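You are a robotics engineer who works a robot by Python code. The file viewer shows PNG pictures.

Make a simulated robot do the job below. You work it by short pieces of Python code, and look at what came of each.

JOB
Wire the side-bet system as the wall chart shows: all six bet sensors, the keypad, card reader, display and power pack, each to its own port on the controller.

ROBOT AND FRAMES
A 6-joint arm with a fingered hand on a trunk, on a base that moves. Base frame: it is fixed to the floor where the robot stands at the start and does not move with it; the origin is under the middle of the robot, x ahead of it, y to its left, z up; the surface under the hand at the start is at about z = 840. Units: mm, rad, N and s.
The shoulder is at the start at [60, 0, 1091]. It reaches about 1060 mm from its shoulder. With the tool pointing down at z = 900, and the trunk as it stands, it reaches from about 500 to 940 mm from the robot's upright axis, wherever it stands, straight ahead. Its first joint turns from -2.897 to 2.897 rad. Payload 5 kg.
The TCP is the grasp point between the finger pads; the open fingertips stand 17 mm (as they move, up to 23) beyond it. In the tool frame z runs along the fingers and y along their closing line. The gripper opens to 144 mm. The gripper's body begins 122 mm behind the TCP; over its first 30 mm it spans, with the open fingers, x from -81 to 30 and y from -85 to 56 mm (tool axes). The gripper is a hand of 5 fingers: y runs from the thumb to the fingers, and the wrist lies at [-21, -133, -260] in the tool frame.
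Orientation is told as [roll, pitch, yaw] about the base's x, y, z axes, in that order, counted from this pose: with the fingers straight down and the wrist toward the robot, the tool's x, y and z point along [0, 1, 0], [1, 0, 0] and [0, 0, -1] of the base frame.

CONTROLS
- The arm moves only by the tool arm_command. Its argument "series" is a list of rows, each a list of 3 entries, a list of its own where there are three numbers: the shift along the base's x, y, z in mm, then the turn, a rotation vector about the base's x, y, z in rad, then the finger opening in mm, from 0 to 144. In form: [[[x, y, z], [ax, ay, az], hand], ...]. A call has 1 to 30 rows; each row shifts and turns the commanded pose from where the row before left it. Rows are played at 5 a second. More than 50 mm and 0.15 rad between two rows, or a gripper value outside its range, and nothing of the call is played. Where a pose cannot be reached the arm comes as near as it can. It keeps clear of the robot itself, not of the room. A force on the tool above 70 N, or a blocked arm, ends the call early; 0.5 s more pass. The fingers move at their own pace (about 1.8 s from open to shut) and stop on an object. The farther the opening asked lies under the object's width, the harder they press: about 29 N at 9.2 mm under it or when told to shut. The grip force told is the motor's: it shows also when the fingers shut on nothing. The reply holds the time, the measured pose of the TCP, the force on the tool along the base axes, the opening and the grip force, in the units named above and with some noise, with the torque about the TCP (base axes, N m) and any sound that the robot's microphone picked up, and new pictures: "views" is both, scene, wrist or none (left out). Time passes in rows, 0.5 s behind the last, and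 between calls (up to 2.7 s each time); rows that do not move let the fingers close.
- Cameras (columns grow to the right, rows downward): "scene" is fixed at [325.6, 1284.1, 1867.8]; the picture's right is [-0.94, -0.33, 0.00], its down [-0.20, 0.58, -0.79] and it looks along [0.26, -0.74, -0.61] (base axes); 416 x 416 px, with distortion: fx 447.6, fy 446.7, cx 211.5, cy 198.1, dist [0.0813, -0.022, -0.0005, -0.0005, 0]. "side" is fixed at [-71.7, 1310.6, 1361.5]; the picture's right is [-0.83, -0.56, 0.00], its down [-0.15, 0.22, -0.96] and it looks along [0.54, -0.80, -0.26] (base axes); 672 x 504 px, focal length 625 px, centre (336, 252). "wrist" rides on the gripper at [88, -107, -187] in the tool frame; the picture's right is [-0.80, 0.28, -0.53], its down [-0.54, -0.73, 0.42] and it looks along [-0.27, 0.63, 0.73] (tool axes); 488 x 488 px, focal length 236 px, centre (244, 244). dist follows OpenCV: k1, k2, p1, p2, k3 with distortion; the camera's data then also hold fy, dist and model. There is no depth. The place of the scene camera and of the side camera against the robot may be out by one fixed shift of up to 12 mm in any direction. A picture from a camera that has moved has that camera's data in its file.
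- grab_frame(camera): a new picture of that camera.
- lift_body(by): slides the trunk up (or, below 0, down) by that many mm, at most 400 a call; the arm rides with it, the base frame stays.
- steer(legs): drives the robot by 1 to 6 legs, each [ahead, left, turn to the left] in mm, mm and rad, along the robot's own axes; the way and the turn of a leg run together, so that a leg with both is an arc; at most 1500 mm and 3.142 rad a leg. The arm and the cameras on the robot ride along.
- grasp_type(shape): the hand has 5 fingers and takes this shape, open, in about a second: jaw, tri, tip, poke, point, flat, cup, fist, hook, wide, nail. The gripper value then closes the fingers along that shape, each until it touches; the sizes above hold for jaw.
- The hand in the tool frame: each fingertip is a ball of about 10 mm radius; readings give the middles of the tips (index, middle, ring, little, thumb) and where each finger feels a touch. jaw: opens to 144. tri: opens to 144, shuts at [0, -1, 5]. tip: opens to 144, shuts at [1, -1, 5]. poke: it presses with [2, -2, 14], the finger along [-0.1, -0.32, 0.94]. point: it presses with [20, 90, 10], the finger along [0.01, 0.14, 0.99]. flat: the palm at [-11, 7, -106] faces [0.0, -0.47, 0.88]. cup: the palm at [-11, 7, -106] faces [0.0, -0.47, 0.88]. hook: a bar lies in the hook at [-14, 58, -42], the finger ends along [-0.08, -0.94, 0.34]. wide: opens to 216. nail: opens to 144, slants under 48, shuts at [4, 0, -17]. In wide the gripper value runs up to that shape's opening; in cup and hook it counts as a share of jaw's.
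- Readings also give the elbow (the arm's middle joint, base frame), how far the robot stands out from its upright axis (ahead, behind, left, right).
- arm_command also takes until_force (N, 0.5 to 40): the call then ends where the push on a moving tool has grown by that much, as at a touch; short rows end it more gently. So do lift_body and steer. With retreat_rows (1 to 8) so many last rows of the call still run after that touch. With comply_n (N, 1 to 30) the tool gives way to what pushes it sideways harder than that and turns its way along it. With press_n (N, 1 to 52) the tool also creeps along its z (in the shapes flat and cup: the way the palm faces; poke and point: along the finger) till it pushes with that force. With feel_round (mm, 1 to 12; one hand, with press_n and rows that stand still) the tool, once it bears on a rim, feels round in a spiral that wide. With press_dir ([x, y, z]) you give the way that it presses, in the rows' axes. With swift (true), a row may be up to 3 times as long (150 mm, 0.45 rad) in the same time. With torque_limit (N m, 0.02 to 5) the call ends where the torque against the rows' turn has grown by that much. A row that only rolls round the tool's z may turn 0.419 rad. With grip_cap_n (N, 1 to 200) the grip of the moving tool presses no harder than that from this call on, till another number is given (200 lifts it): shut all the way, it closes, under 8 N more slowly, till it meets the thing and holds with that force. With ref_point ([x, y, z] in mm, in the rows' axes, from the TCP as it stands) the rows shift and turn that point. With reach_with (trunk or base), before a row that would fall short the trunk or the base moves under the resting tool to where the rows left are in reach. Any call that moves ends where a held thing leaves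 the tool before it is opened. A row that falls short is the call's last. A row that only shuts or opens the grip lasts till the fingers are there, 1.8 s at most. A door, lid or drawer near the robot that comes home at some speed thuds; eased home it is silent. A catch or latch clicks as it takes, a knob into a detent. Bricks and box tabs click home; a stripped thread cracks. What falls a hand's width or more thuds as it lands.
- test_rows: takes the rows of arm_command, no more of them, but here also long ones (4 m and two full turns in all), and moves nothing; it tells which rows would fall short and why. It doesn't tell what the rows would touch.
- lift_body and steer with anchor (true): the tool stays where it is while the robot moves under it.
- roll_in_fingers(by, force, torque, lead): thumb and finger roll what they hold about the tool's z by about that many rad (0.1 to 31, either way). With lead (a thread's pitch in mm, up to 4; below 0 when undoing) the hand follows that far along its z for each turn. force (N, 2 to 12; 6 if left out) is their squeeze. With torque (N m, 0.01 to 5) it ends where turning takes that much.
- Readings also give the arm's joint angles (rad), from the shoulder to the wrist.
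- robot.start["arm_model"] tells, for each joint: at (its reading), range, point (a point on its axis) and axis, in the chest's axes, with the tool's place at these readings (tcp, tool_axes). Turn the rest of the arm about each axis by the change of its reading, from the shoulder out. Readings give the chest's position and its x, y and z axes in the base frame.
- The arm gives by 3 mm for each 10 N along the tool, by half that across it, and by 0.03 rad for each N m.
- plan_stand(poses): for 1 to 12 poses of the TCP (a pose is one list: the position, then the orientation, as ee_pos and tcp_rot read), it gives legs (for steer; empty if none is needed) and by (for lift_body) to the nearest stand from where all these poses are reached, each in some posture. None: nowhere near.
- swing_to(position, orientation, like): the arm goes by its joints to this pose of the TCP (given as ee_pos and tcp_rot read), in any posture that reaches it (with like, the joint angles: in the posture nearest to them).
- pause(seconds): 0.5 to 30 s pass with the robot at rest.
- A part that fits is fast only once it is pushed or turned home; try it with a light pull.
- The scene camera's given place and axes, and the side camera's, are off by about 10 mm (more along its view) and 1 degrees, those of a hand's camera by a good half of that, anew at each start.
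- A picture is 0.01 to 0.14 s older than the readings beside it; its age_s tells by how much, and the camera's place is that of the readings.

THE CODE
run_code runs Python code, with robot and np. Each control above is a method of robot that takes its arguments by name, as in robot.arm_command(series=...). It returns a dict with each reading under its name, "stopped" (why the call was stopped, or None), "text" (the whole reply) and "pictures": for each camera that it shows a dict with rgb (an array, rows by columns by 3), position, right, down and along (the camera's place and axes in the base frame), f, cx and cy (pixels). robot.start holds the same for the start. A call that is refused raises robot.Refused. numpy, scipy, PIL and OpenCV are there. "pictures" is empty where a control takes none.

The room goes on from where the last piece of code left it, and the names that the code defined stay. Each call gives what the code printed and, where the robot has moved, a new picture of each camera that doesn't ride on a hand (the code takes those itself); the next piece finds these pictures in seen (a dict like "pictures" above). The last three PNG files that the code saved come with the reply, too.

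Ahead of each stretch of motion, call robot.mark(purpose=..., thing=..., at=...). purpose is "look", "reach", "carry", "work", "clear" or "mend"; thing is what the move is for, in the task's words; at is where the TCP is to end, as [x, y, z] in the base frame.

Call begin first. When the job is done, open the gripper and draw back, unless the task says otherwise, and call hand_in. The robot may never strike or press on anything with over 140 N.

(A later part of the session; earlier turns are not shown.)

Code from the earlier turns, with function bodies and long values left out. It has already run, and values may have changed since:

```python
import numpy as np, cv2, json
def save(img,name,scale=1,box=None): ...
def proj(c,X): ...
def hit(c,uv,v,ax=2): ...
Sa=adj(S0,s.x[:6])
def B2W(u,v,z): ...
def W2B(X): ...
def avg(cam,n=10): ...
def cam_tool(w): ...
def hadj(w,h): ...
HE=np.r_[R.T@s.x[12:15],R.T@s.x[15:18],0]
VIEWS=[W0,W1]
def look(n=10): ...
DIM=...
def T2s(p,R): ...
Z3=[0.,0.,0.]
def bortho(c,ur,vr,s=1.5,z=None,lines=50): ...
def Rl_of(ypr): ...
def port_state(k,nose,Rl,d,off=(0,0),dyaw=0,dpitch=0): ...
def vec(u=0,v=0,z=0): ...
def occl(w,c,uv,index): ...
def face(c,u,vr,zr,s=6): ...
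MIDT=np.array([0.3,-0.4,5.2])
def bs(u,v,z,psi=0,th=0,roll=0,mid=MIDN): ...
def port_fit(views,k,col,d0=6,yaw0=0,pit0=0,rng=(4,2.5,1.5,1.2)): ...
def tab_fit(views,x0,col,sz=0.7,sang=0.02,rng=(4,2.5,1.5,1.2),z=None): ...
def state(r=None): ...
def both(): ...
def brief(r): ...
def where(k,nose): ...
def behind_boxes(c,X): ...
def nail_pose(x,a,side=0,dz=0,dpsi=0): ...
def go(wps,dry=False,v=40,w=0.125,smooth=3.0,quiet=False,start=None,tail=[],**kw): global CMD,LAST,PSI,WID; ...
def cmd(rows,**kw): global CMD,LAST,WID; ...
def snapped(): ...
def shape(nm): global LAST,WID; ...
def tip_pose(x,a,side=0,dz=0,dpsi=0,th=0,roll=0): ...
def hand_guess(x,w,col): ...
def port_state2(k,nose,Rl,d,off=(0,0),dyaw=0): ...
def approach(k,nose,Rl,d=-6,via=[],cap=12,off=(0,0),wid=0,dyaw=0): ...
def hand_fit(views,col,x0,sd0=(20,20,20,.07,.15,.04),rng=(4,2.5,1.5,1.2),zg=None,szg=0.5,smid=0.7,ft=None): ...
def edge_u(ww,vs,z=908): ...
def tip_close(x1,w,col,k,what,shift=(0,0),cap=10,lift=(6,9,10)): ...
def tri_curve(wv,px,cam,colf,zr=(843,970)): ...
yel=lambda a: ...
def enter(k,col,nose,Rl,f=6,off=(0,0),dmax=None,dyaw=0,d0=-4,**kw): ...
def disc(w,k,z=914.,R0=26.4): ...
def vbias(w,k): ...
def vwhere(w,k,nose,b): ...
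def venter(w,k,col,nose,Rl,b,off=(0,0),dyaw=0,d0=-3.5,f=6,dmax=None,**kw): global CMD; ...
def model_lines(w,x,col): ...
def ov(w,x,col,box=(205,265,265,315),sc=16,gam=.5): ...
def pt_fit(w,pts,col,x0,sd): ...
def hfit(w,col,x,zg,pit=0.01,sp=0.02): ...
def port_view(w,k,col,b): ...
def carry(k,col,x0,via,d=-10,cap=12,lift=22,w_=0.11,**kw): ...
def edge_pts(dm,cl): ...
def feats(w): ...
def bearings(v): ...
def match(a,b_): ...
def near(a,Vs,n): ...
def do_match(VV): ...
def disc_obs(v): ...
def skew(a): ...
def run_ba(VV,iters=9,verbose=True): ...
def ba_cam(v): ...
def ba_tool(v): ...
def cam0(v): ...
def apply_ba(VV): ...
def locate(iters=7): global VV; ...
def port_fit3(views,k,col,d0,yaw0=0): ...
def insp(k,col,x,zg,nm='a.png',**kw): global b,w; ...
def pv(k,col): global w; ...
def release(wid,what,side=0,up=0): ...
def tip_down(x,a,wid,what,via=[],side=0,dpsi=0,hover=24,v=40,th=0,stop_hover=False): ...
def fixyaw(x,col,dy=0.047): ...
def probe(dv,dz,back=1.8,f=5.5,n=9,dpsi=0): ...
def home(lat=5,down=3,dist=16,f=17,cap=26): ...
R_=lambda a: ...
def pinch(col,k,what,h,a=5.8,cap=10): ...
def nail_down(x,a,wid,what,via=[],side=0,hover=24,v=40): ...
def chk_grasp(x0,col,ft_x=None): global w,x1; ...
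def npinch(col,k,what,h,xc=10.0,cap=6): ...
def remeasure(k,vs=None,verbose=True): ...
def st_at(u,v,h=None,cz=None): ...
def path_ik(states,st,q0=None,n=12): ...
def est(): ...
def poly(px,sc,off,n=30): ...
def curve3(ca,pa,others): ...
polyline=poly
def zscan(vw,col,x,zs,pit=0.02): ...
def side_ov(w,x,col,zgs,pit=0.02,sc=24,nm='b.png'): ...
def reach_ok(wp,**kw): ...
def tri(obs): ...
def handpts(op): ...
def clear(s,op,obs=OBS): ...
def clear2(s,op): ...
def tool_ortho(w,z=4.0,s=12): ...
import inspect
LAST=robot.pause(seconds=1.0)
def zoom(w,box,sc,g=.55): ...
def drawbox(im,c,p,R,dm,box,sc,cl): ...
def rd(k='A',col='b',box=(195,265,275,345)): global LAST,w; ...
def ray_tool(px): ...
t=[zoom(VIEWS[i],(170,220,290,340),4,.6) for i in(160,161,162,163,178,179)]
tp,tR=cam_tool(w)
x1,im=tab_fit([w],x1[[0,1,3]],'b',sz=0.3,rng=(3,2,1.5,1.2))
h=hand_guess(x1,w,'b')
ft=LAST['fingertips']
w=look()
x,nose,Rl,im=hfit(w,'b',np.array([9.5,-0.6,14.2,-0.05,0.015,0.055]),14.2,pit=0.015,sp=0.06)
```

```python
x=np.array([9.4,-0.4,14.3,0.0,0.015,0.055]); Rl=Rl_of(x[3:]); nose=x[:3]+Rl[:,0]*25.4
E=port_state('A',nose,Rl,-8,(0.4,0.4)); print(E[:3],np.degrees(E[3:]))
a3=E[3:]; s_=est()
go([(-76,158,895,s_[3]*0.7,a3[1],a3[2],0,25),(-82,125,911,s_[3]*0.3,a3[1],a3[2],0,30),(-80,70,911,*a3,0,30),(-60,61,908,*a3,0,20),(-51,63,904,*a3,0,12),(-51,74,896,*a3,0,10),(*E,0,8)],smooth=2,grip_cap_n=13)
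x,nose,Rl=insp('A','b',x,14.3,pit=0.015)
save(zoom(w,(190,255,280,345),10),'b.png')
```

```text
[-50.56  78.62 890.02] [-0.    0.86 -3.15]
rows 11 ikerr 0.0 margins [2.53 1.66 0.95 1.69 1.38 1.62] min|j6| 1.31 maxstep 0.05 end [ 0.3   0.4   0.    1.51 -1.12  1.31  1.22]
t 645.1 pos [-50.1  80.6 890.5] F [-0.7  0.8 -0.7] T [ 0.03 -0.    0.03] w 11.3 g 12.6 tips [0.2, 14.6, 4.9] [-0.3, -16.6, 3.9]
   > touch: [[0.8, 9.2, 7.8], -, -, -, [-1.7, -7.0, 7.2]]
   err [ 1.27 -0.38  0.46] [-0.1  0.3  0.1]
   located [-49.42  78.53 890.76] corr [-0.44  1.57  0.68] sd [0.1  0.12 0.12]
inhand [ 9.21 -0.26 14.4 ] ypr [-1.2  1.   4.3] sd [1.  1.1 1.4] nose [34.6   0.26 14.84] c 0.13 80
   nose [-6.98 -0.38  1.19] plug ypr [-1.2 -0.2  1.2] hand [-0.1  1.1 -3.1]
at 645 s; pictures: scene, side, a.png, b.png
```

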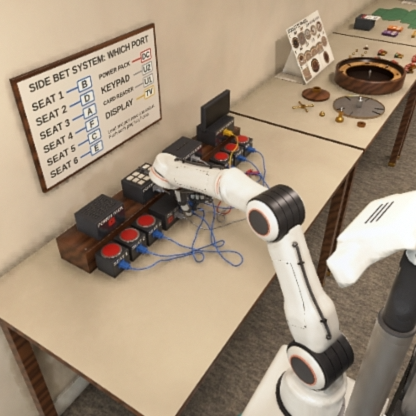

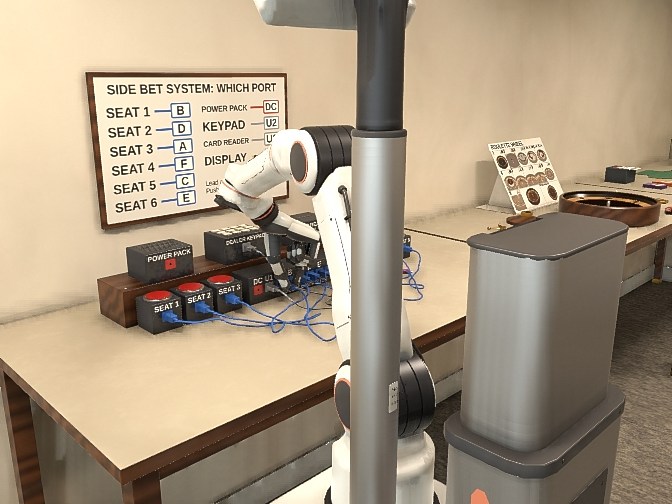

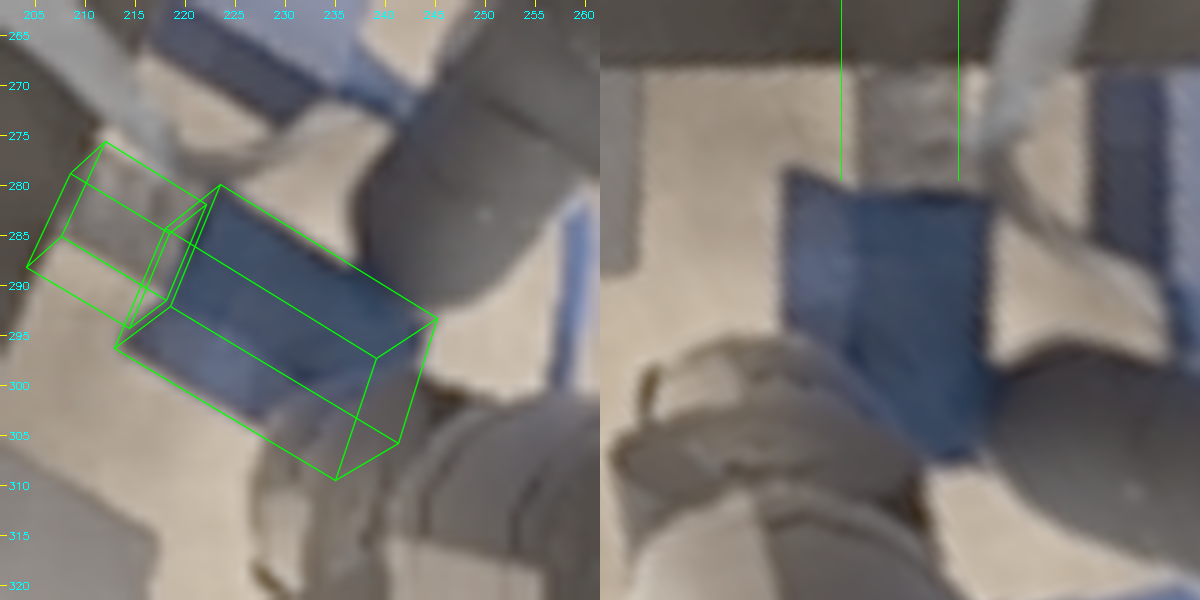

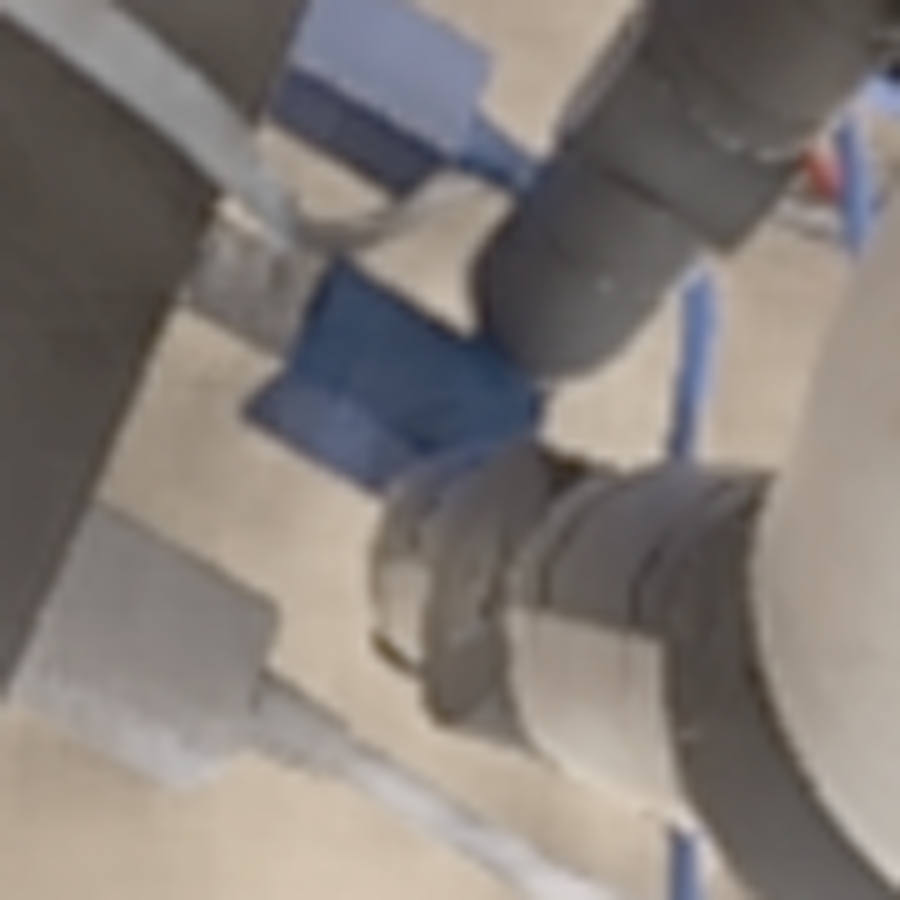

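```python
S_=avg('side',30); s_c=dict(Sa); s_c['rgb']=S_['rgb']
box=(255,245,315,300); im=zoom(S_,box,16,.6)
tp,tR=cam_tool(w); drawbox(im,s_c,tp+tR@x[:3],tR@Rl,DIM['b'],box,16,(0,255,0))
cw=hadj(w,HE)
for px,cl in(((209,266),(255,0,0)),((215,273),(255,255,0)),((219,277.5),(0,255,255)),((226,278),(255,0,255))):
    P=np.array([hit(cw,px,z) for z in(860,870,880,890,900,910,920)]); print(px,[W2B(p).round().tolist() for p in P])
    q=(proj(s_c,P)-box[:2]+.5)*16
    for a_ in q: cv2.circle(im,tuple(a_.astype(int)),2,cl,-1)
save(im,'a.png')
```

```text
(209, 266) [[-12.0, 50.0, 860.0], [-10.0, 57.0, 870.0], [-8.0, 63.0, 880.0], [-6.0, 70.0, 890.0], [-4.0, 77.0, 900.0], [-2.0, 84.0, 910.0], [0.0, 91.0, 920.0]]
(215, 273) [[-22.0, 54.0, 860.0], [-19.0, 60.0, 870.0], [-17.0, 67.0, 880.0], [-14.0, 73.0, 890.0], [-11.0, 80.0, 900.0], [-9.0, 87.0, 910.0], [-6.0, 93.0, 920.0]]
(219, 277.5) [[-28.0, 56.0, 860.0], [-25.0, 62.0, 870.0], [-22.0, 69.0, 880.0], [-19.0, 75.0, 890.0], [-16.0, 82.0, 900.0], [-14.0, 89.0, 910.0], [-11.0, 95.0, 920.0]]
(226, 278) [[-36.0, 52.0, 860.0], [-32.0, 58.0, 870.0], [-29.0, 65.0, 880.0], [-26.0, 72.0, 890.0], [-23.0, 79.0, 900.0], [-20.0, 85.0, 910.0], [-16.0, 92.0, 920.0]]
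at 645 s; pictures: a.png
```

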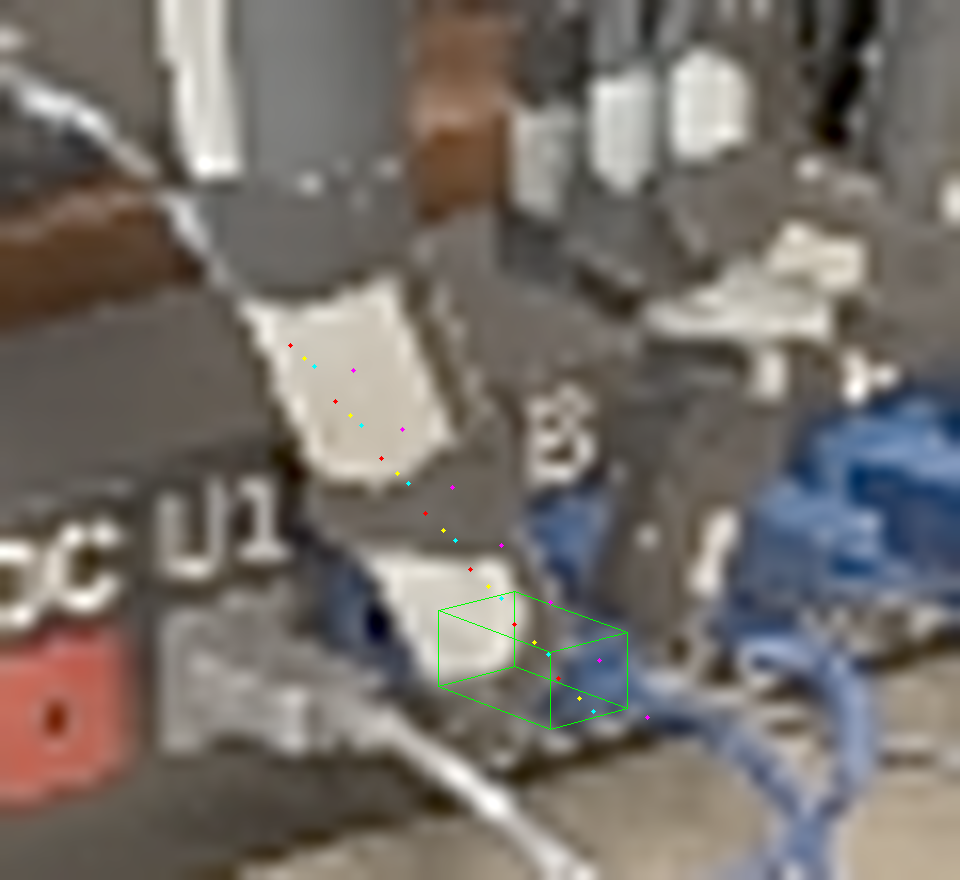

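```python
for i in range(186,len(VIEWS)): print(i,round(VIEWS[i]['r']['time']),W2B(cam_tool(VIEWS[i])[0]).round())
va=VIEWS[178]; vb=[v for v in VIEWS if abs(v['r']['time']-640.0)<0.2][0]; vc=VIEWS[-1]
ims=[]
for v,bx in((va,(110,240,260,360)),(vb,(170,100,320,240)),(vc,(130,190,280,310))):
    im=zoom(v,bx,5,.6)
    for xx in range(bx[0],bx[2],10): cv2.putText(im,str(xx),((xx-bx[0])*5,10),0,0.35,(0,255,0),1)
    for yy in range(bx[1],bx[3],10): cv2.putText(im,str(yy),(0,(yy-bx[1])*5+3),0,0.35,(0,255,0),1)
    ims.append(im)
save(ims[0],'a.png'); save(ims[1],'b.png'); save(ims[2],'c.png')
```

```text
186 632 [-47.  77. 890.]
187 632 [-47.  77. 890.]
188 632 [-47.  77. 890.]
189 635 [-56. 161. 865.]
190 636 [-57. 161. 859.]
191 638 [-58. 161. 859.]
192 640 [-58. 161. 862.]
193 641 [-58. 161. 862.]
194 642 [-62. 161. 870.]
195 645 [-49.  79. 891.]
at 645 s; pictures: a.png, b.png, c.png
```

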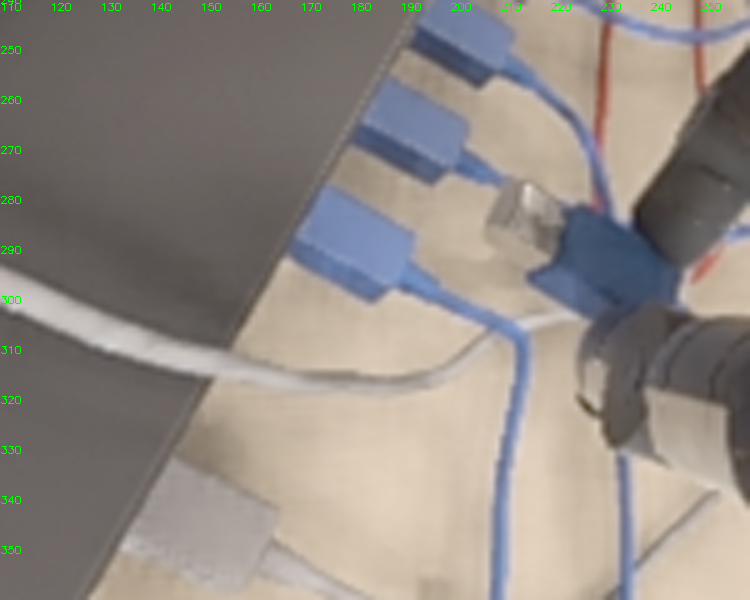

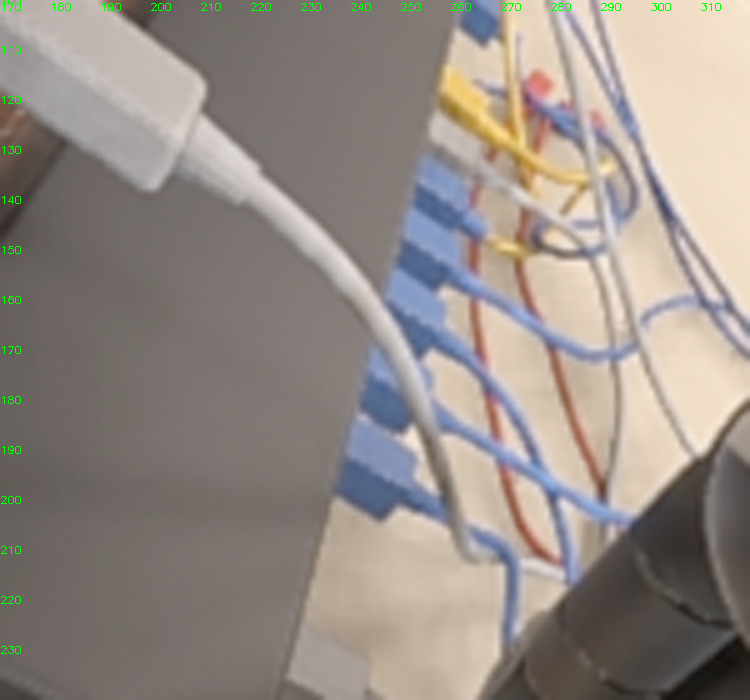

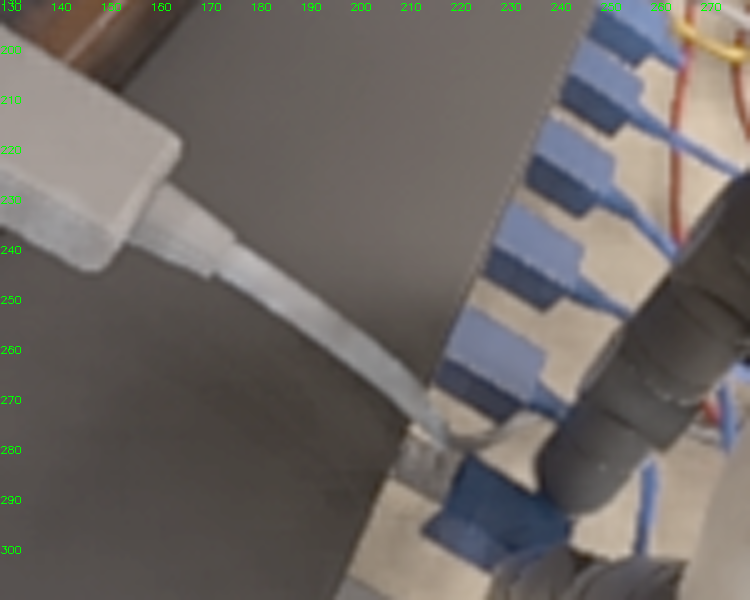

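```python
pa=np.array([(110,296),(125,304),(140,310),(155,314),(170,316),(183,317),(193,316),(200,311),(206,306),(214,304),(222,303)],float)
pb=poly([(218,137),(230,148),(240,160),(248,174),(253,188),(257,200),(260,208),(263,211.5),(270,212),(280,214)],1,np.array([0,0]))
curve3(hadj(va,HE),pa,[(hadj(vb,HE),pb)])
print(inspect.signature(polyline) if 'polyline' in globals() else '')
```

```text
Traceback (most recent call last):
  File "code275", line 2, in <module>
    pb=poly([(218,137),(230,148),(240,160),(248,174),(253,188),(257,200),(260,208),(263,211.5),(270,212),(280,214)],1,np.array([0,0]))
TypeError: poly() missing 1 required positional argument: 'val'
at 645 s; pictures: none, as the robot has not moved
```

```python
pb=polyline([(218,137),(230,148),(240,160),(248,174),(253,188),(257,200),(260,208),(263,211.5),(270,212),(280,214)],1,np.array([0,0]))
curve3(hadj(va,HE),pa,[(hadj(vb,HE),pb)])
```

```text
[ 29. 113. 957.] [0.3]
[ 18. 112. 954.] [0.4]
[  7. 109. 947.] [0.1]
[ -5. 103. 936.] [0.1]
[-20.  94. 920.] [0.1]
[-35.  83. 903.] [0.1]
[-47.  73. 891.] [0.2]
[-55.  59. 880.] [0.1]
[-62.  46. 870.] [0.1]
[-72.  37. 867.] [0.]
[-83.  28. 863.] [0.2]
at 645 s; pictures: none, as the robot has not moved
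```

```python
x=np.array([9.3,-0.3,14.35,-0.005,0.015,0.065]); Rl=Rl_of(x[3:]); nose=x[:3]+Rl[:,0]*25.4
E=port_state('A',nose,Rl,-8,(0.4,0.4)); a3=E[3:]; print(E[:3],np.degrees(a3))
robot.mark(purpose='mend',thing='blue plug to port A (past the keypad cord)',at=[float(q) for q in B2W(*E[:3])])
go([(-88,79,892,*a3,0,20),(-98,76,904,*a3,0,20),(-92,64,925,*a3,0,25),(-60,56,928,*a3,0,25),(-51,59,912,*a3,0,14),(-51,66,901,*a3,0,9),(-51,76,894,*a3,0,8),(*E,0,6)],smooth=2,grip_cap_n=13)
x,nose,Rl=insp('A','b',x,14.35,pit=0.015)
save(zoom(w,(190,255,280,345),10),'b.png')
```

```text
[-50.46  78.82 890.06] [ 0.29  0.84 -3.73]
rows 13 ikerr 0.0 margins [2.52 1.66 0.92 1.73 1.52 1.76] min|j6| 1.27 maxstep 0.08 end [ 0.3   0.4   0.    1.52 -1.13  1.31  1.23]
t 648.1 pos [-49.7  80.9 892.9] F [-0.2 -0.1 -0.2] T [-0.04  0.01 -0.02] w 11.3 g 13.4 tips [0.2, 14.6, 4.9] [-0.3, -16.6, 3.9]
   > touch: [[0.6, 9.2, 8.4], -, -, -, [0.2, -6.9, 6.9]]
   err [0.52 1.39 2.77] [-0.2 -0.1 -0.1]
   located [-50.19  79.46 891.57] corr [ 0.46 -1.17 -0.8 ] sd [0.1  0.12 0.12]
inhand [ 9.83 -0.15 14.47] ypr [-4.5  1.2  3.3] sd [0.9 1.1 1.5] nose [35.14  1.85 15.01] c 0.12 81
   nose [-7.33 -1.16  1.65] plug ypr [-4.5  0.3 -0.5] hand [ 0.1  0.7 -3.8]
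at 648 s; pictures: scene, side, a.png, b.png
```

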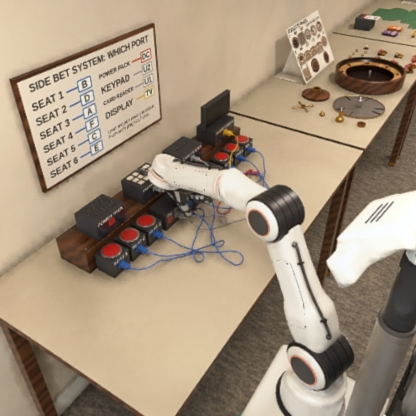

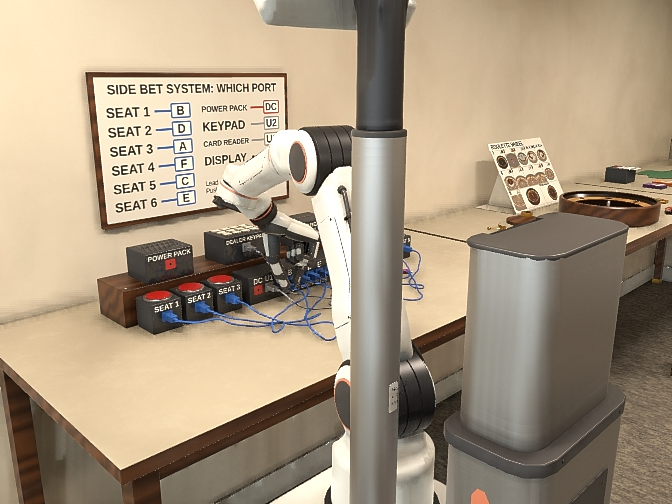

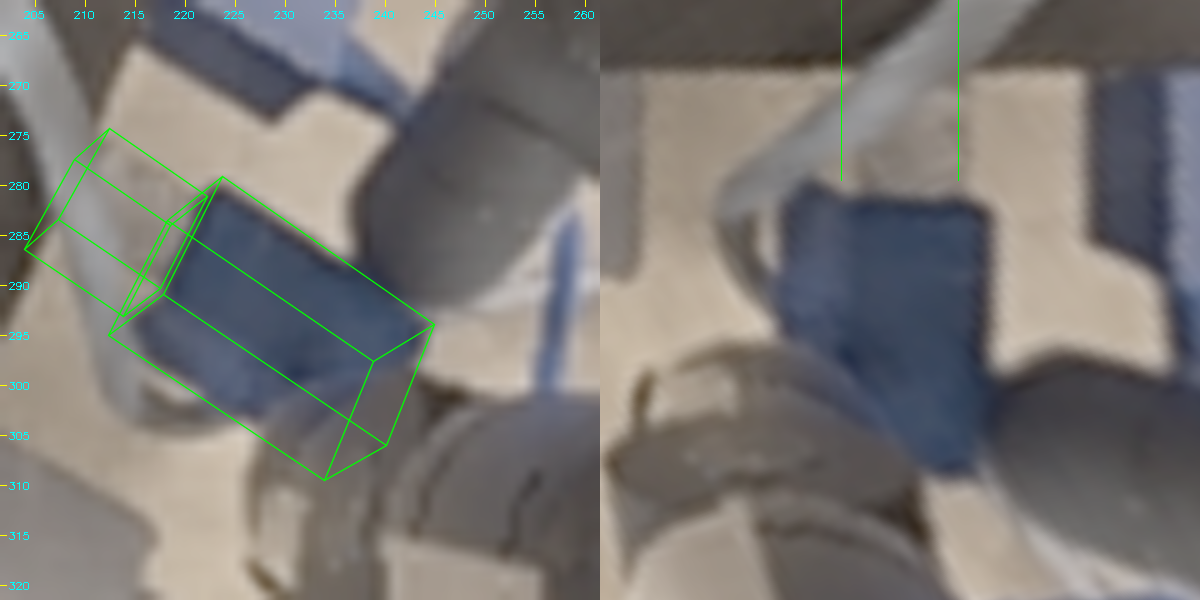

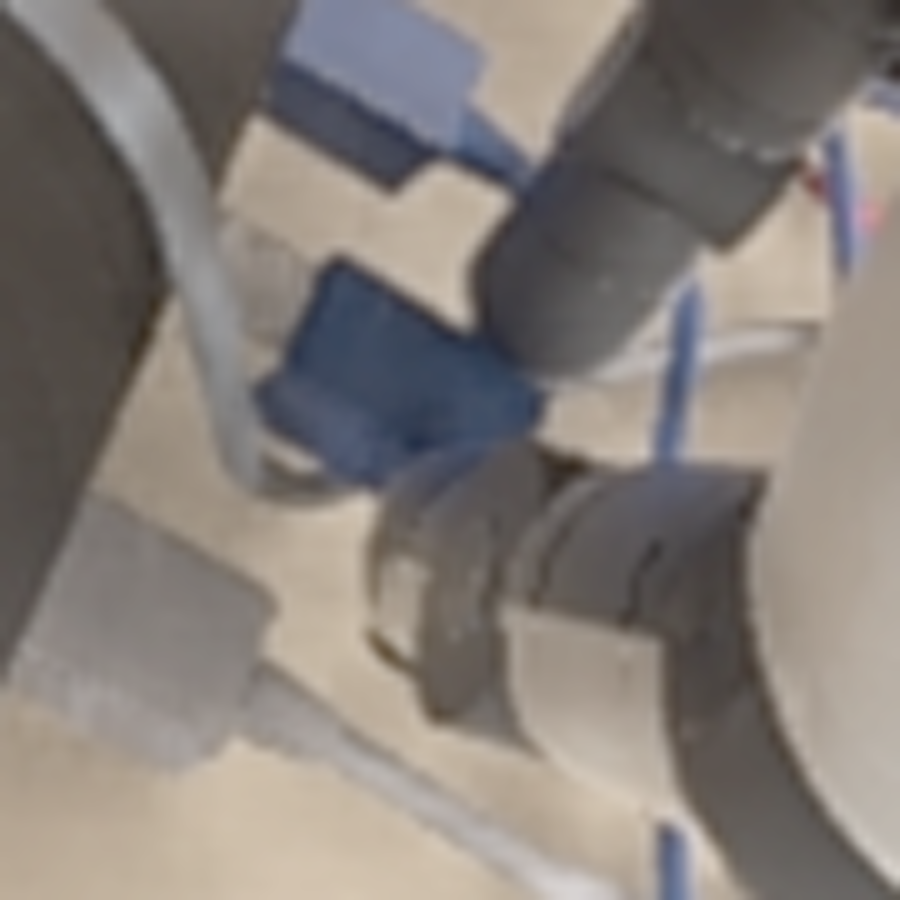

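```python
x=np.array([9.3,-0.3,14.35,-0.003,0.015,0.06]); Rl=Rl_of(x[3:]); nose=x[:3]+Rl[:,0]*25.4
DY,DP=0.026,0.04
s0=T2s(*cam_tool(w)); E=port_state('A',nose,Rl,-3.5,(0.4,0.4),DY,DP); print(s0[:3],E[:3],np.degrees(E[3:]))
robot.mark(purpose='work',thing='push the plug into port A',at=[float(q) for q in B2W(*port_state('A',nose,Rl,11)[:3])])
go([(*E,0,2.0)],start=s0,smooth=0.5,w=0.03,quiet=True,grip_cap_n=14,until_force=4)
w=look(); locate(); print(vwhere(w,'A',nose,(0,0)),np.degrees(T2s(*cam_tool(w))[3:]))
save(port_view(w,'A','b',(0,0)),'a.png')
```

```text
[-50.19  79.46 891.57] [-45.36  77.87 891.45] [ 1.8  -1.45 -3.43]
t 649.2 pos [-48.1  80.8 889.9] F [-0.1  0.8  0.9] T [ 0.03  0.02 -0.04] w 0.0 g 7.0 tips [1.8, 10.9, 6.1] [0.4, -9.6, 4.4]
   > stopped in row 4: the held thing left the tool; the commanded pose is now the measured one
   located [-47.7   78.41 890.78] corr [-0.59  0.25 -0.5 ] sd [0.09 0.12 0.12]
[-5.61  0.57  0.22] [ 1.17 -0.63 -3.52]
at 649 s; pictures: scene, side, a.png
```

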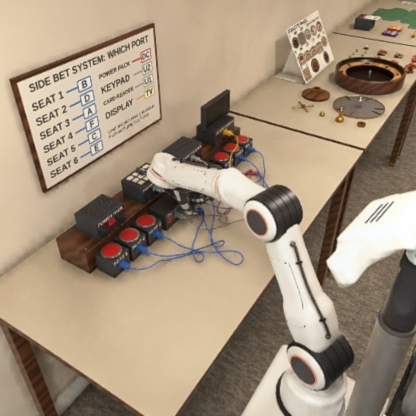

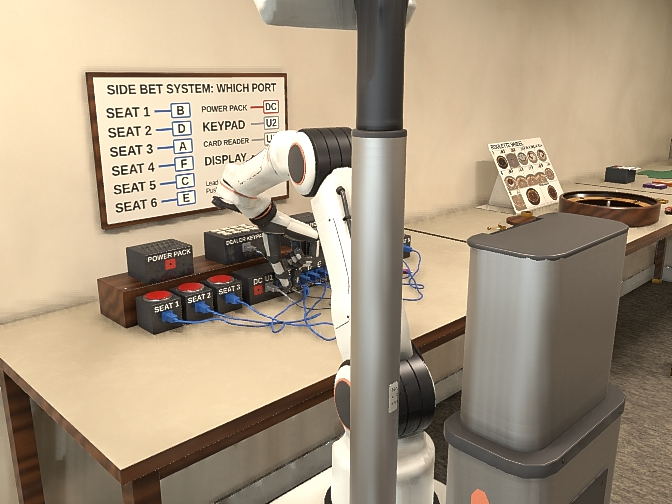

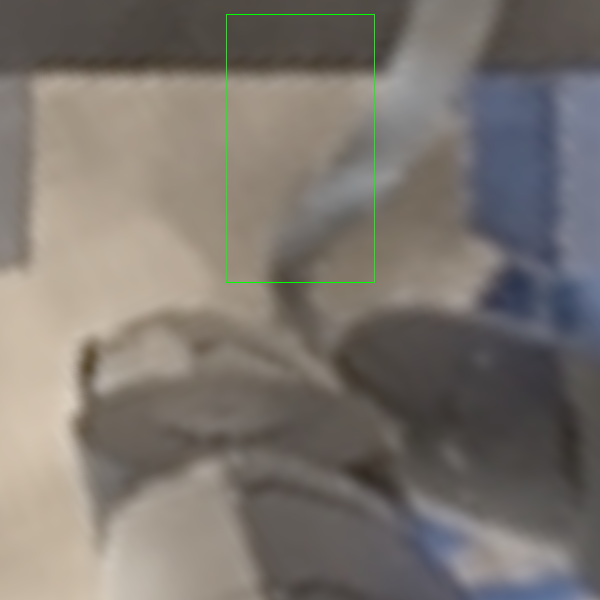

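```python
w=look(20); locate()
save(zoom(w,(180,230,300,350),8,.6),'a.png')
S_=avg('side',30); save(zoom(S_,(250,240,340,330),10,.6),'b.png')
```

```text
located [-47.72  78.42 890.8 ] corr [-0.62  0.25 -0.48] sd [0.09 0.12 0.11]
at 649 s; pictures: a.png, b.png
```

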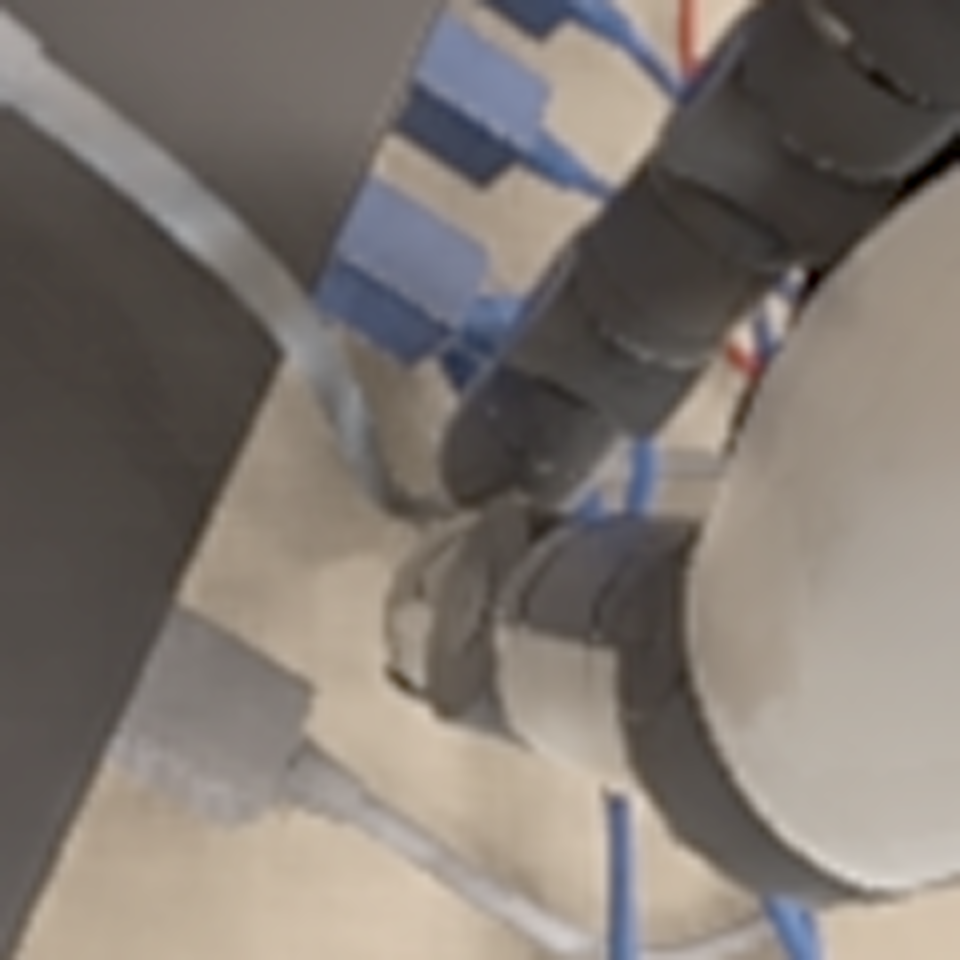

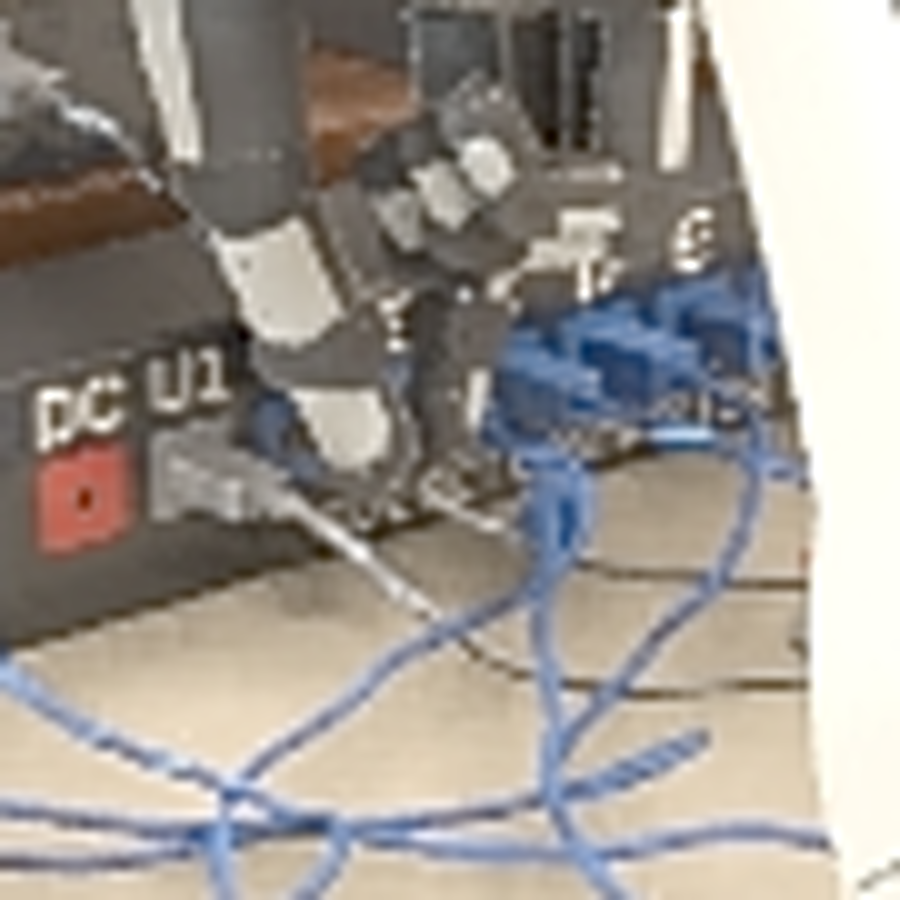

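```python
robot.mark(purpose='mend',thing='fallen blue plug',at=[float(q) for q in B2W(-115,62,925)])
s_=est()
go([(-66,78,897,s_[3],0,-0.04,6,20),(-95,72,918,s_[3],0,-0.027,18,30),(-115,62,925,s_[3],0,-0.027,26,20)],smooth=2,grip_cap_n=10)
w=look(20); locate()
save(zoom(w,(140,190,300,350),6,.6),'a.png')
c=dict(hadj(w,HE)); c['rgb']=(255*(w['rgb']/255.)**.7).astype(np.uint8)
save(bortho(c,(-170,0),(-40,160),s=5,z=848),'c.png')
S_=avg('side',30); save(zoom(S_,(250,240,360,340),9,.6),'b.png')
```

```text
rows 6 ikerr 0.0 margins [2.48 1.65 0.92 1.74 1.54 1.82] min|j6| 1.28 maxstep 0.06 end [ 0.38  0.23  0.    1.64 -1.06  1.28  1.1 ]
t 651.2 pos [-114.9   62.9  924.6] F [ 0.6 -0.3 -1. ] T [-0.02  0.04  0.01] w 24.5 g 0.0 tips [0.5, 21.6, 5.1] [0.2, -24.7, 3.8]
   err [-0.04 -0.39 -0.74] [-0.   0.2 -0.3]
   located [-115.07   61.69  924.47] corr [0.6  0.27 0.95] sd [0.16 0.18 0.18]
at 651 s; pictures: scene, side, a.png, c.png, b.png
```

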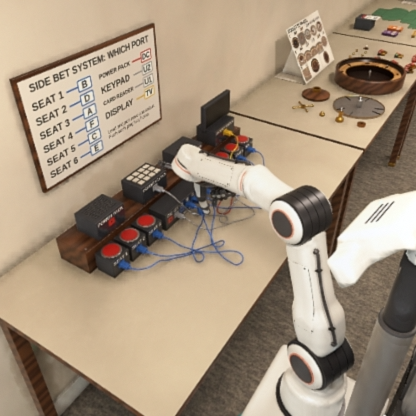

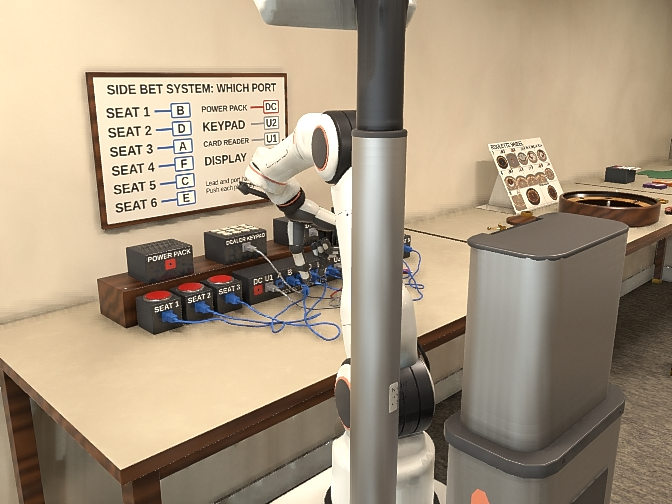

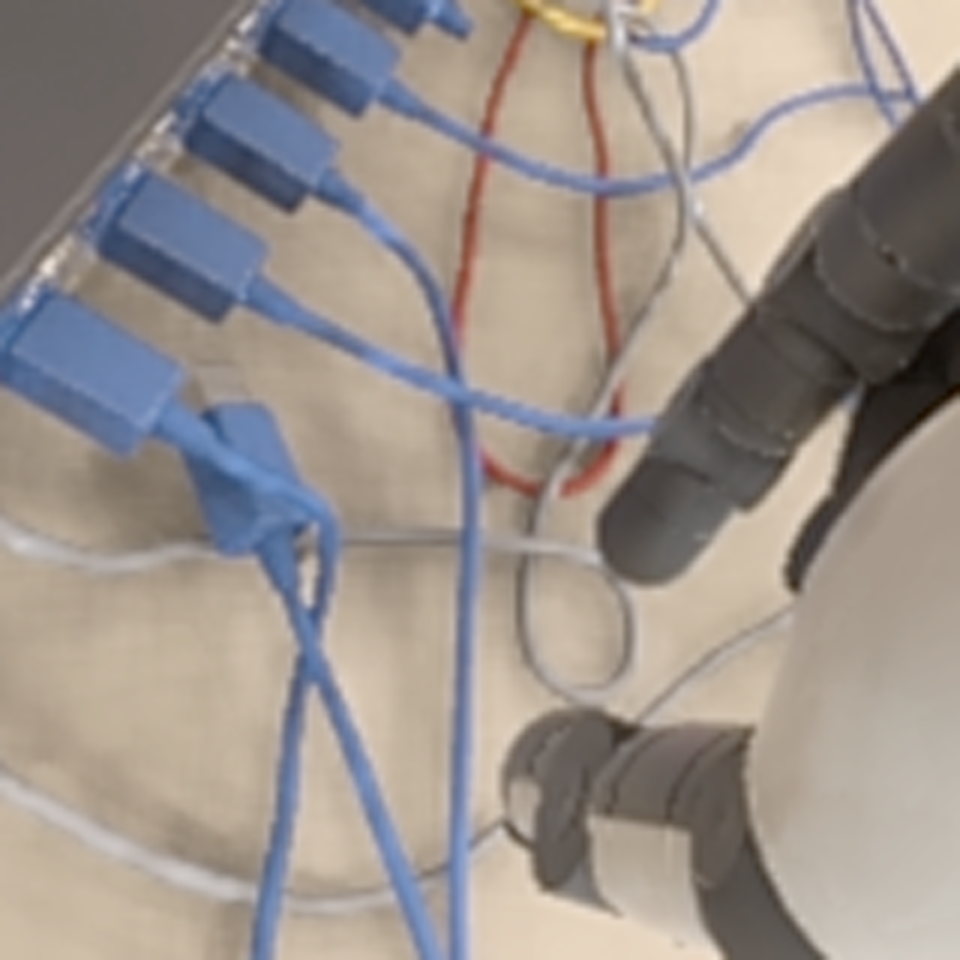

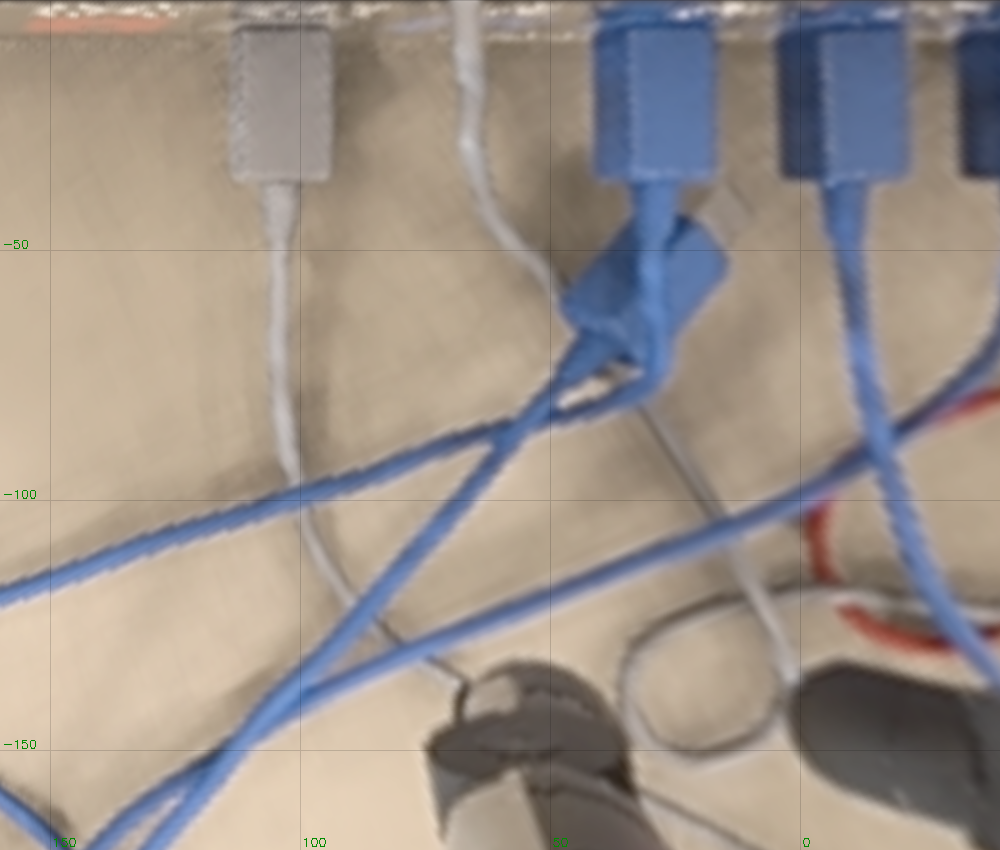

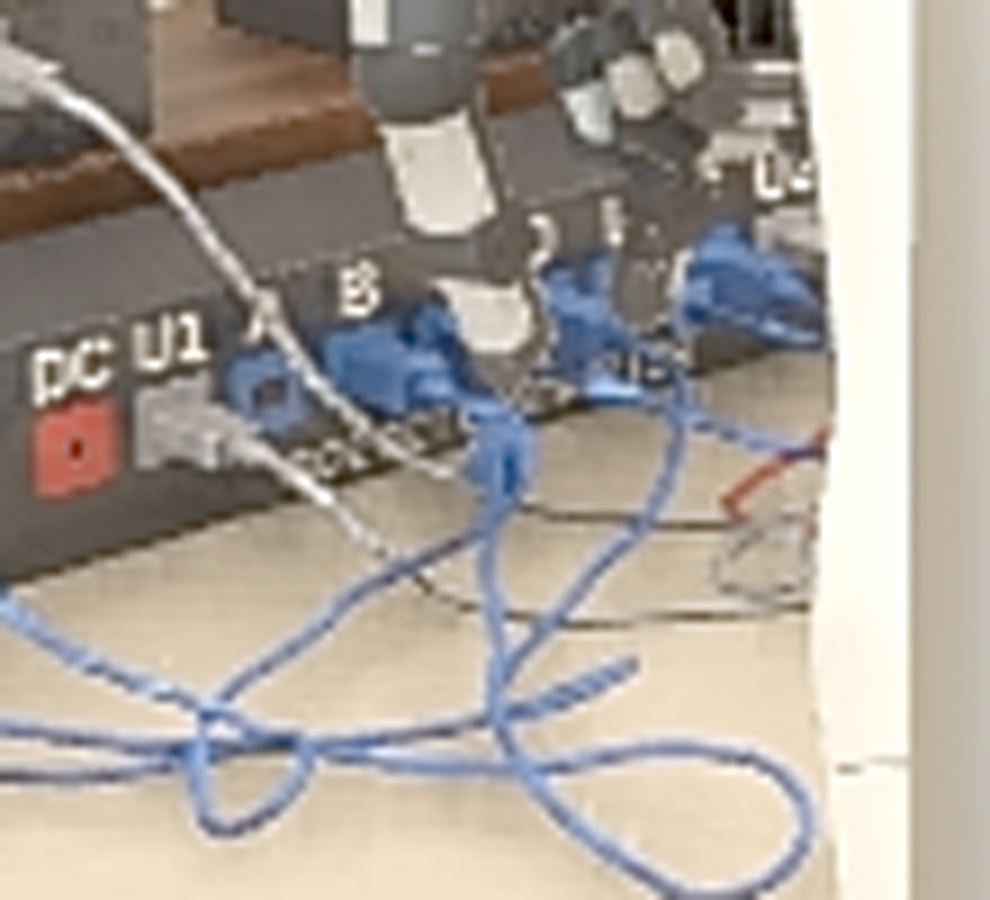

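```python
cw=hadj(w,HE); s_c=dict(Sa); s_c['rgb']=S_['rgb']
def W6(px): return (np.array(px,float)+.5)/6-.5+[140,190]
print('own'); curve3(cw,W6([(268,540),(290,600),(315,670),(345,750),(385,850),(430,955)]),[(s_c,polyline([(500,480),(490,540),(488,600),(497,660),(497,720),(530,780),(590,840),(660,900)],9,np.array([250,240])))])
print('S1'); curve3(cw,W6([(250,480),(325,530),(320,610),(300,700),(280,820),(262,955)]),[(s_c,polyline([(440,390),(490,420),(520,460),(500,520),(440,555),(350,605),(280,660),(210,715)],9,np.array([250,240])))])
print('D'); curve3(cw,W6([(440,300),(465,420),(470,560),(465,700),(460,850),(458,955)]),[(s_c,polyline([(610,330),(670,370),(680,430),(660,510),(590,580),(510,670),(480,715),(380,740)],9,np.array([250,240])))])
for px in[(222,365),(235,420),(265,520)]: print(px,[W2B(hit(cw,W6(px),z)).round().tolist() for z in(845,852,860,868)])
save(zoom(w,(160,240,205,295),18,.6),'a.png')
```

```text
own
[-66.  45. 857.] [0.3]
[-75.  55. 859.] [0.1]
[-86.  65. 860.] [0.1]
[-97.  75. 861.] [0.1]
[-111.   89.  864.] [0.1]
[-125.  102.  866.] [0.1]
S1
[-56.  46. 874.] [0.1]
[-74.  41. 865.] [1.4]
[-76.  66. 885.] [0.1]
[-87.  69. 855.] [0.2]
[-93.  90. 854.] [0.2]
[-101.  111.  855.] [0.2]
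D
[-70. -13. 876.] [0.2]
[-89.   1. 865.] [0.2]
[-106.   24.  855.] [0.2]
[-118.   50.  851.] [0.2]
[-130.   76.  849.] [0.1]
[-138.   93.  847.] [0.2]
(222, 365) [[-41.0, 10.0, 845.0], [-41.0, 14.0, 852.0], [-41.0, 19.0, 860.0], [-40.0, 24.0, 868.0]]
(235, 420) [[-50.0, 19.0, 845.0], [-49.0, 23.0, 852.0], [-49.0, 28.0, 860.0], [-48.0, 33.0, 868.0]]
(265, 520) [[-65.0, 35.0, 845.0], [-64.0, 39.0, 852.0], [-63.0, 43.0, 860.0], [-62.0, 48.0, 868.0]]
at 651 s; pictures: a.png
```

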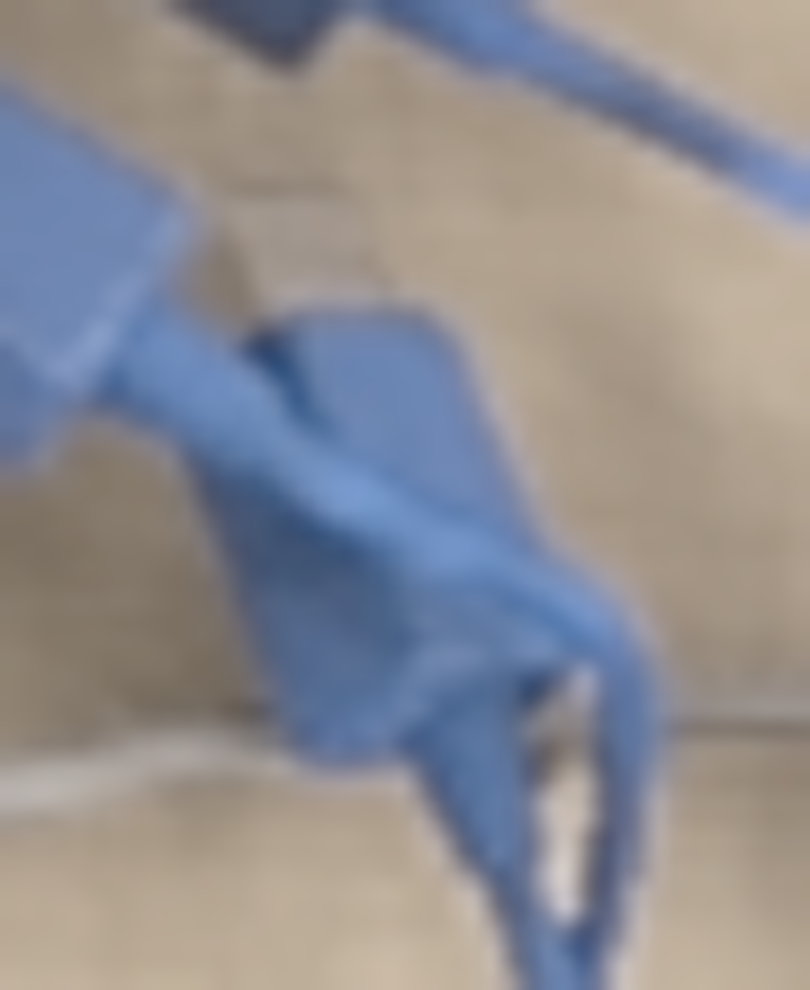

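```python
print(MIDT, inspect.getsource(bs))
P1=bs(-100,78,862.3,np.radians(-45),0,-0.04,mid=MIDT); print(P1[:3])
robot.mark(purpose='mend',thing='fallen blue plug (by its cord)',at=[float(q) for q in B2W(*P1[:3])])
up=P1.copy(); up[2]+=22
go([(-108,72,908,np.radians(-30),0,-0.035,18,30),(*up,15,25),(*P1,15,10)],smooth=2)
w=look(); locate(); save(zoom(w,(190,230,300,350),8,.6),'a.png')
tp,tR=cam_tool(w); print([(tR.T@(B2W(*p)-tp)).round(1) for p in[(-86,65,860),(-97,75,861),(-111,89,864)]])
```

```text
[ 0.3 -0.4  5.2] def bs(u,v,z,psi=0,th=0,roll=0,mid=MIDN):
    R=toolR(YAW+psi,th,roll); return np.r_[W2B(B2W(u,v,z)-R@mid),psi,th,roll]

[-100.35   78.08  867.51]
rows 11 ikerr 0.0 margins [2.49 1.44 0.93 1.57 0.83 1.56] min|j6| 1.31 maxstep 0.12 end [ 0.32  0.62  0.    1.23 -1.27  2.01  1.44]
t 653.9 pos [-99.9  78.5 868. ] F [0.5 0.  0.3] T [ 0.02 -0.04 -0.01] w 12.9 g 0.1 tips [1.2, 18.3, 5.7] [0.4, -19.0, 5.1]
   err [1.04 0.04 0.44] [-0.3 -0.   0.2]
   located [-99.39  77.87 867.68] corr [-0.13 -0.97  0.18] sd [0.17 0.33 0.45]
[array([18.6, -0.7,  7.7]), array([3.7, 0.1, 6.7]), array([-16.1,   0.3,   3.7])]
at 654 s; pictures: scene, side, a.png
```

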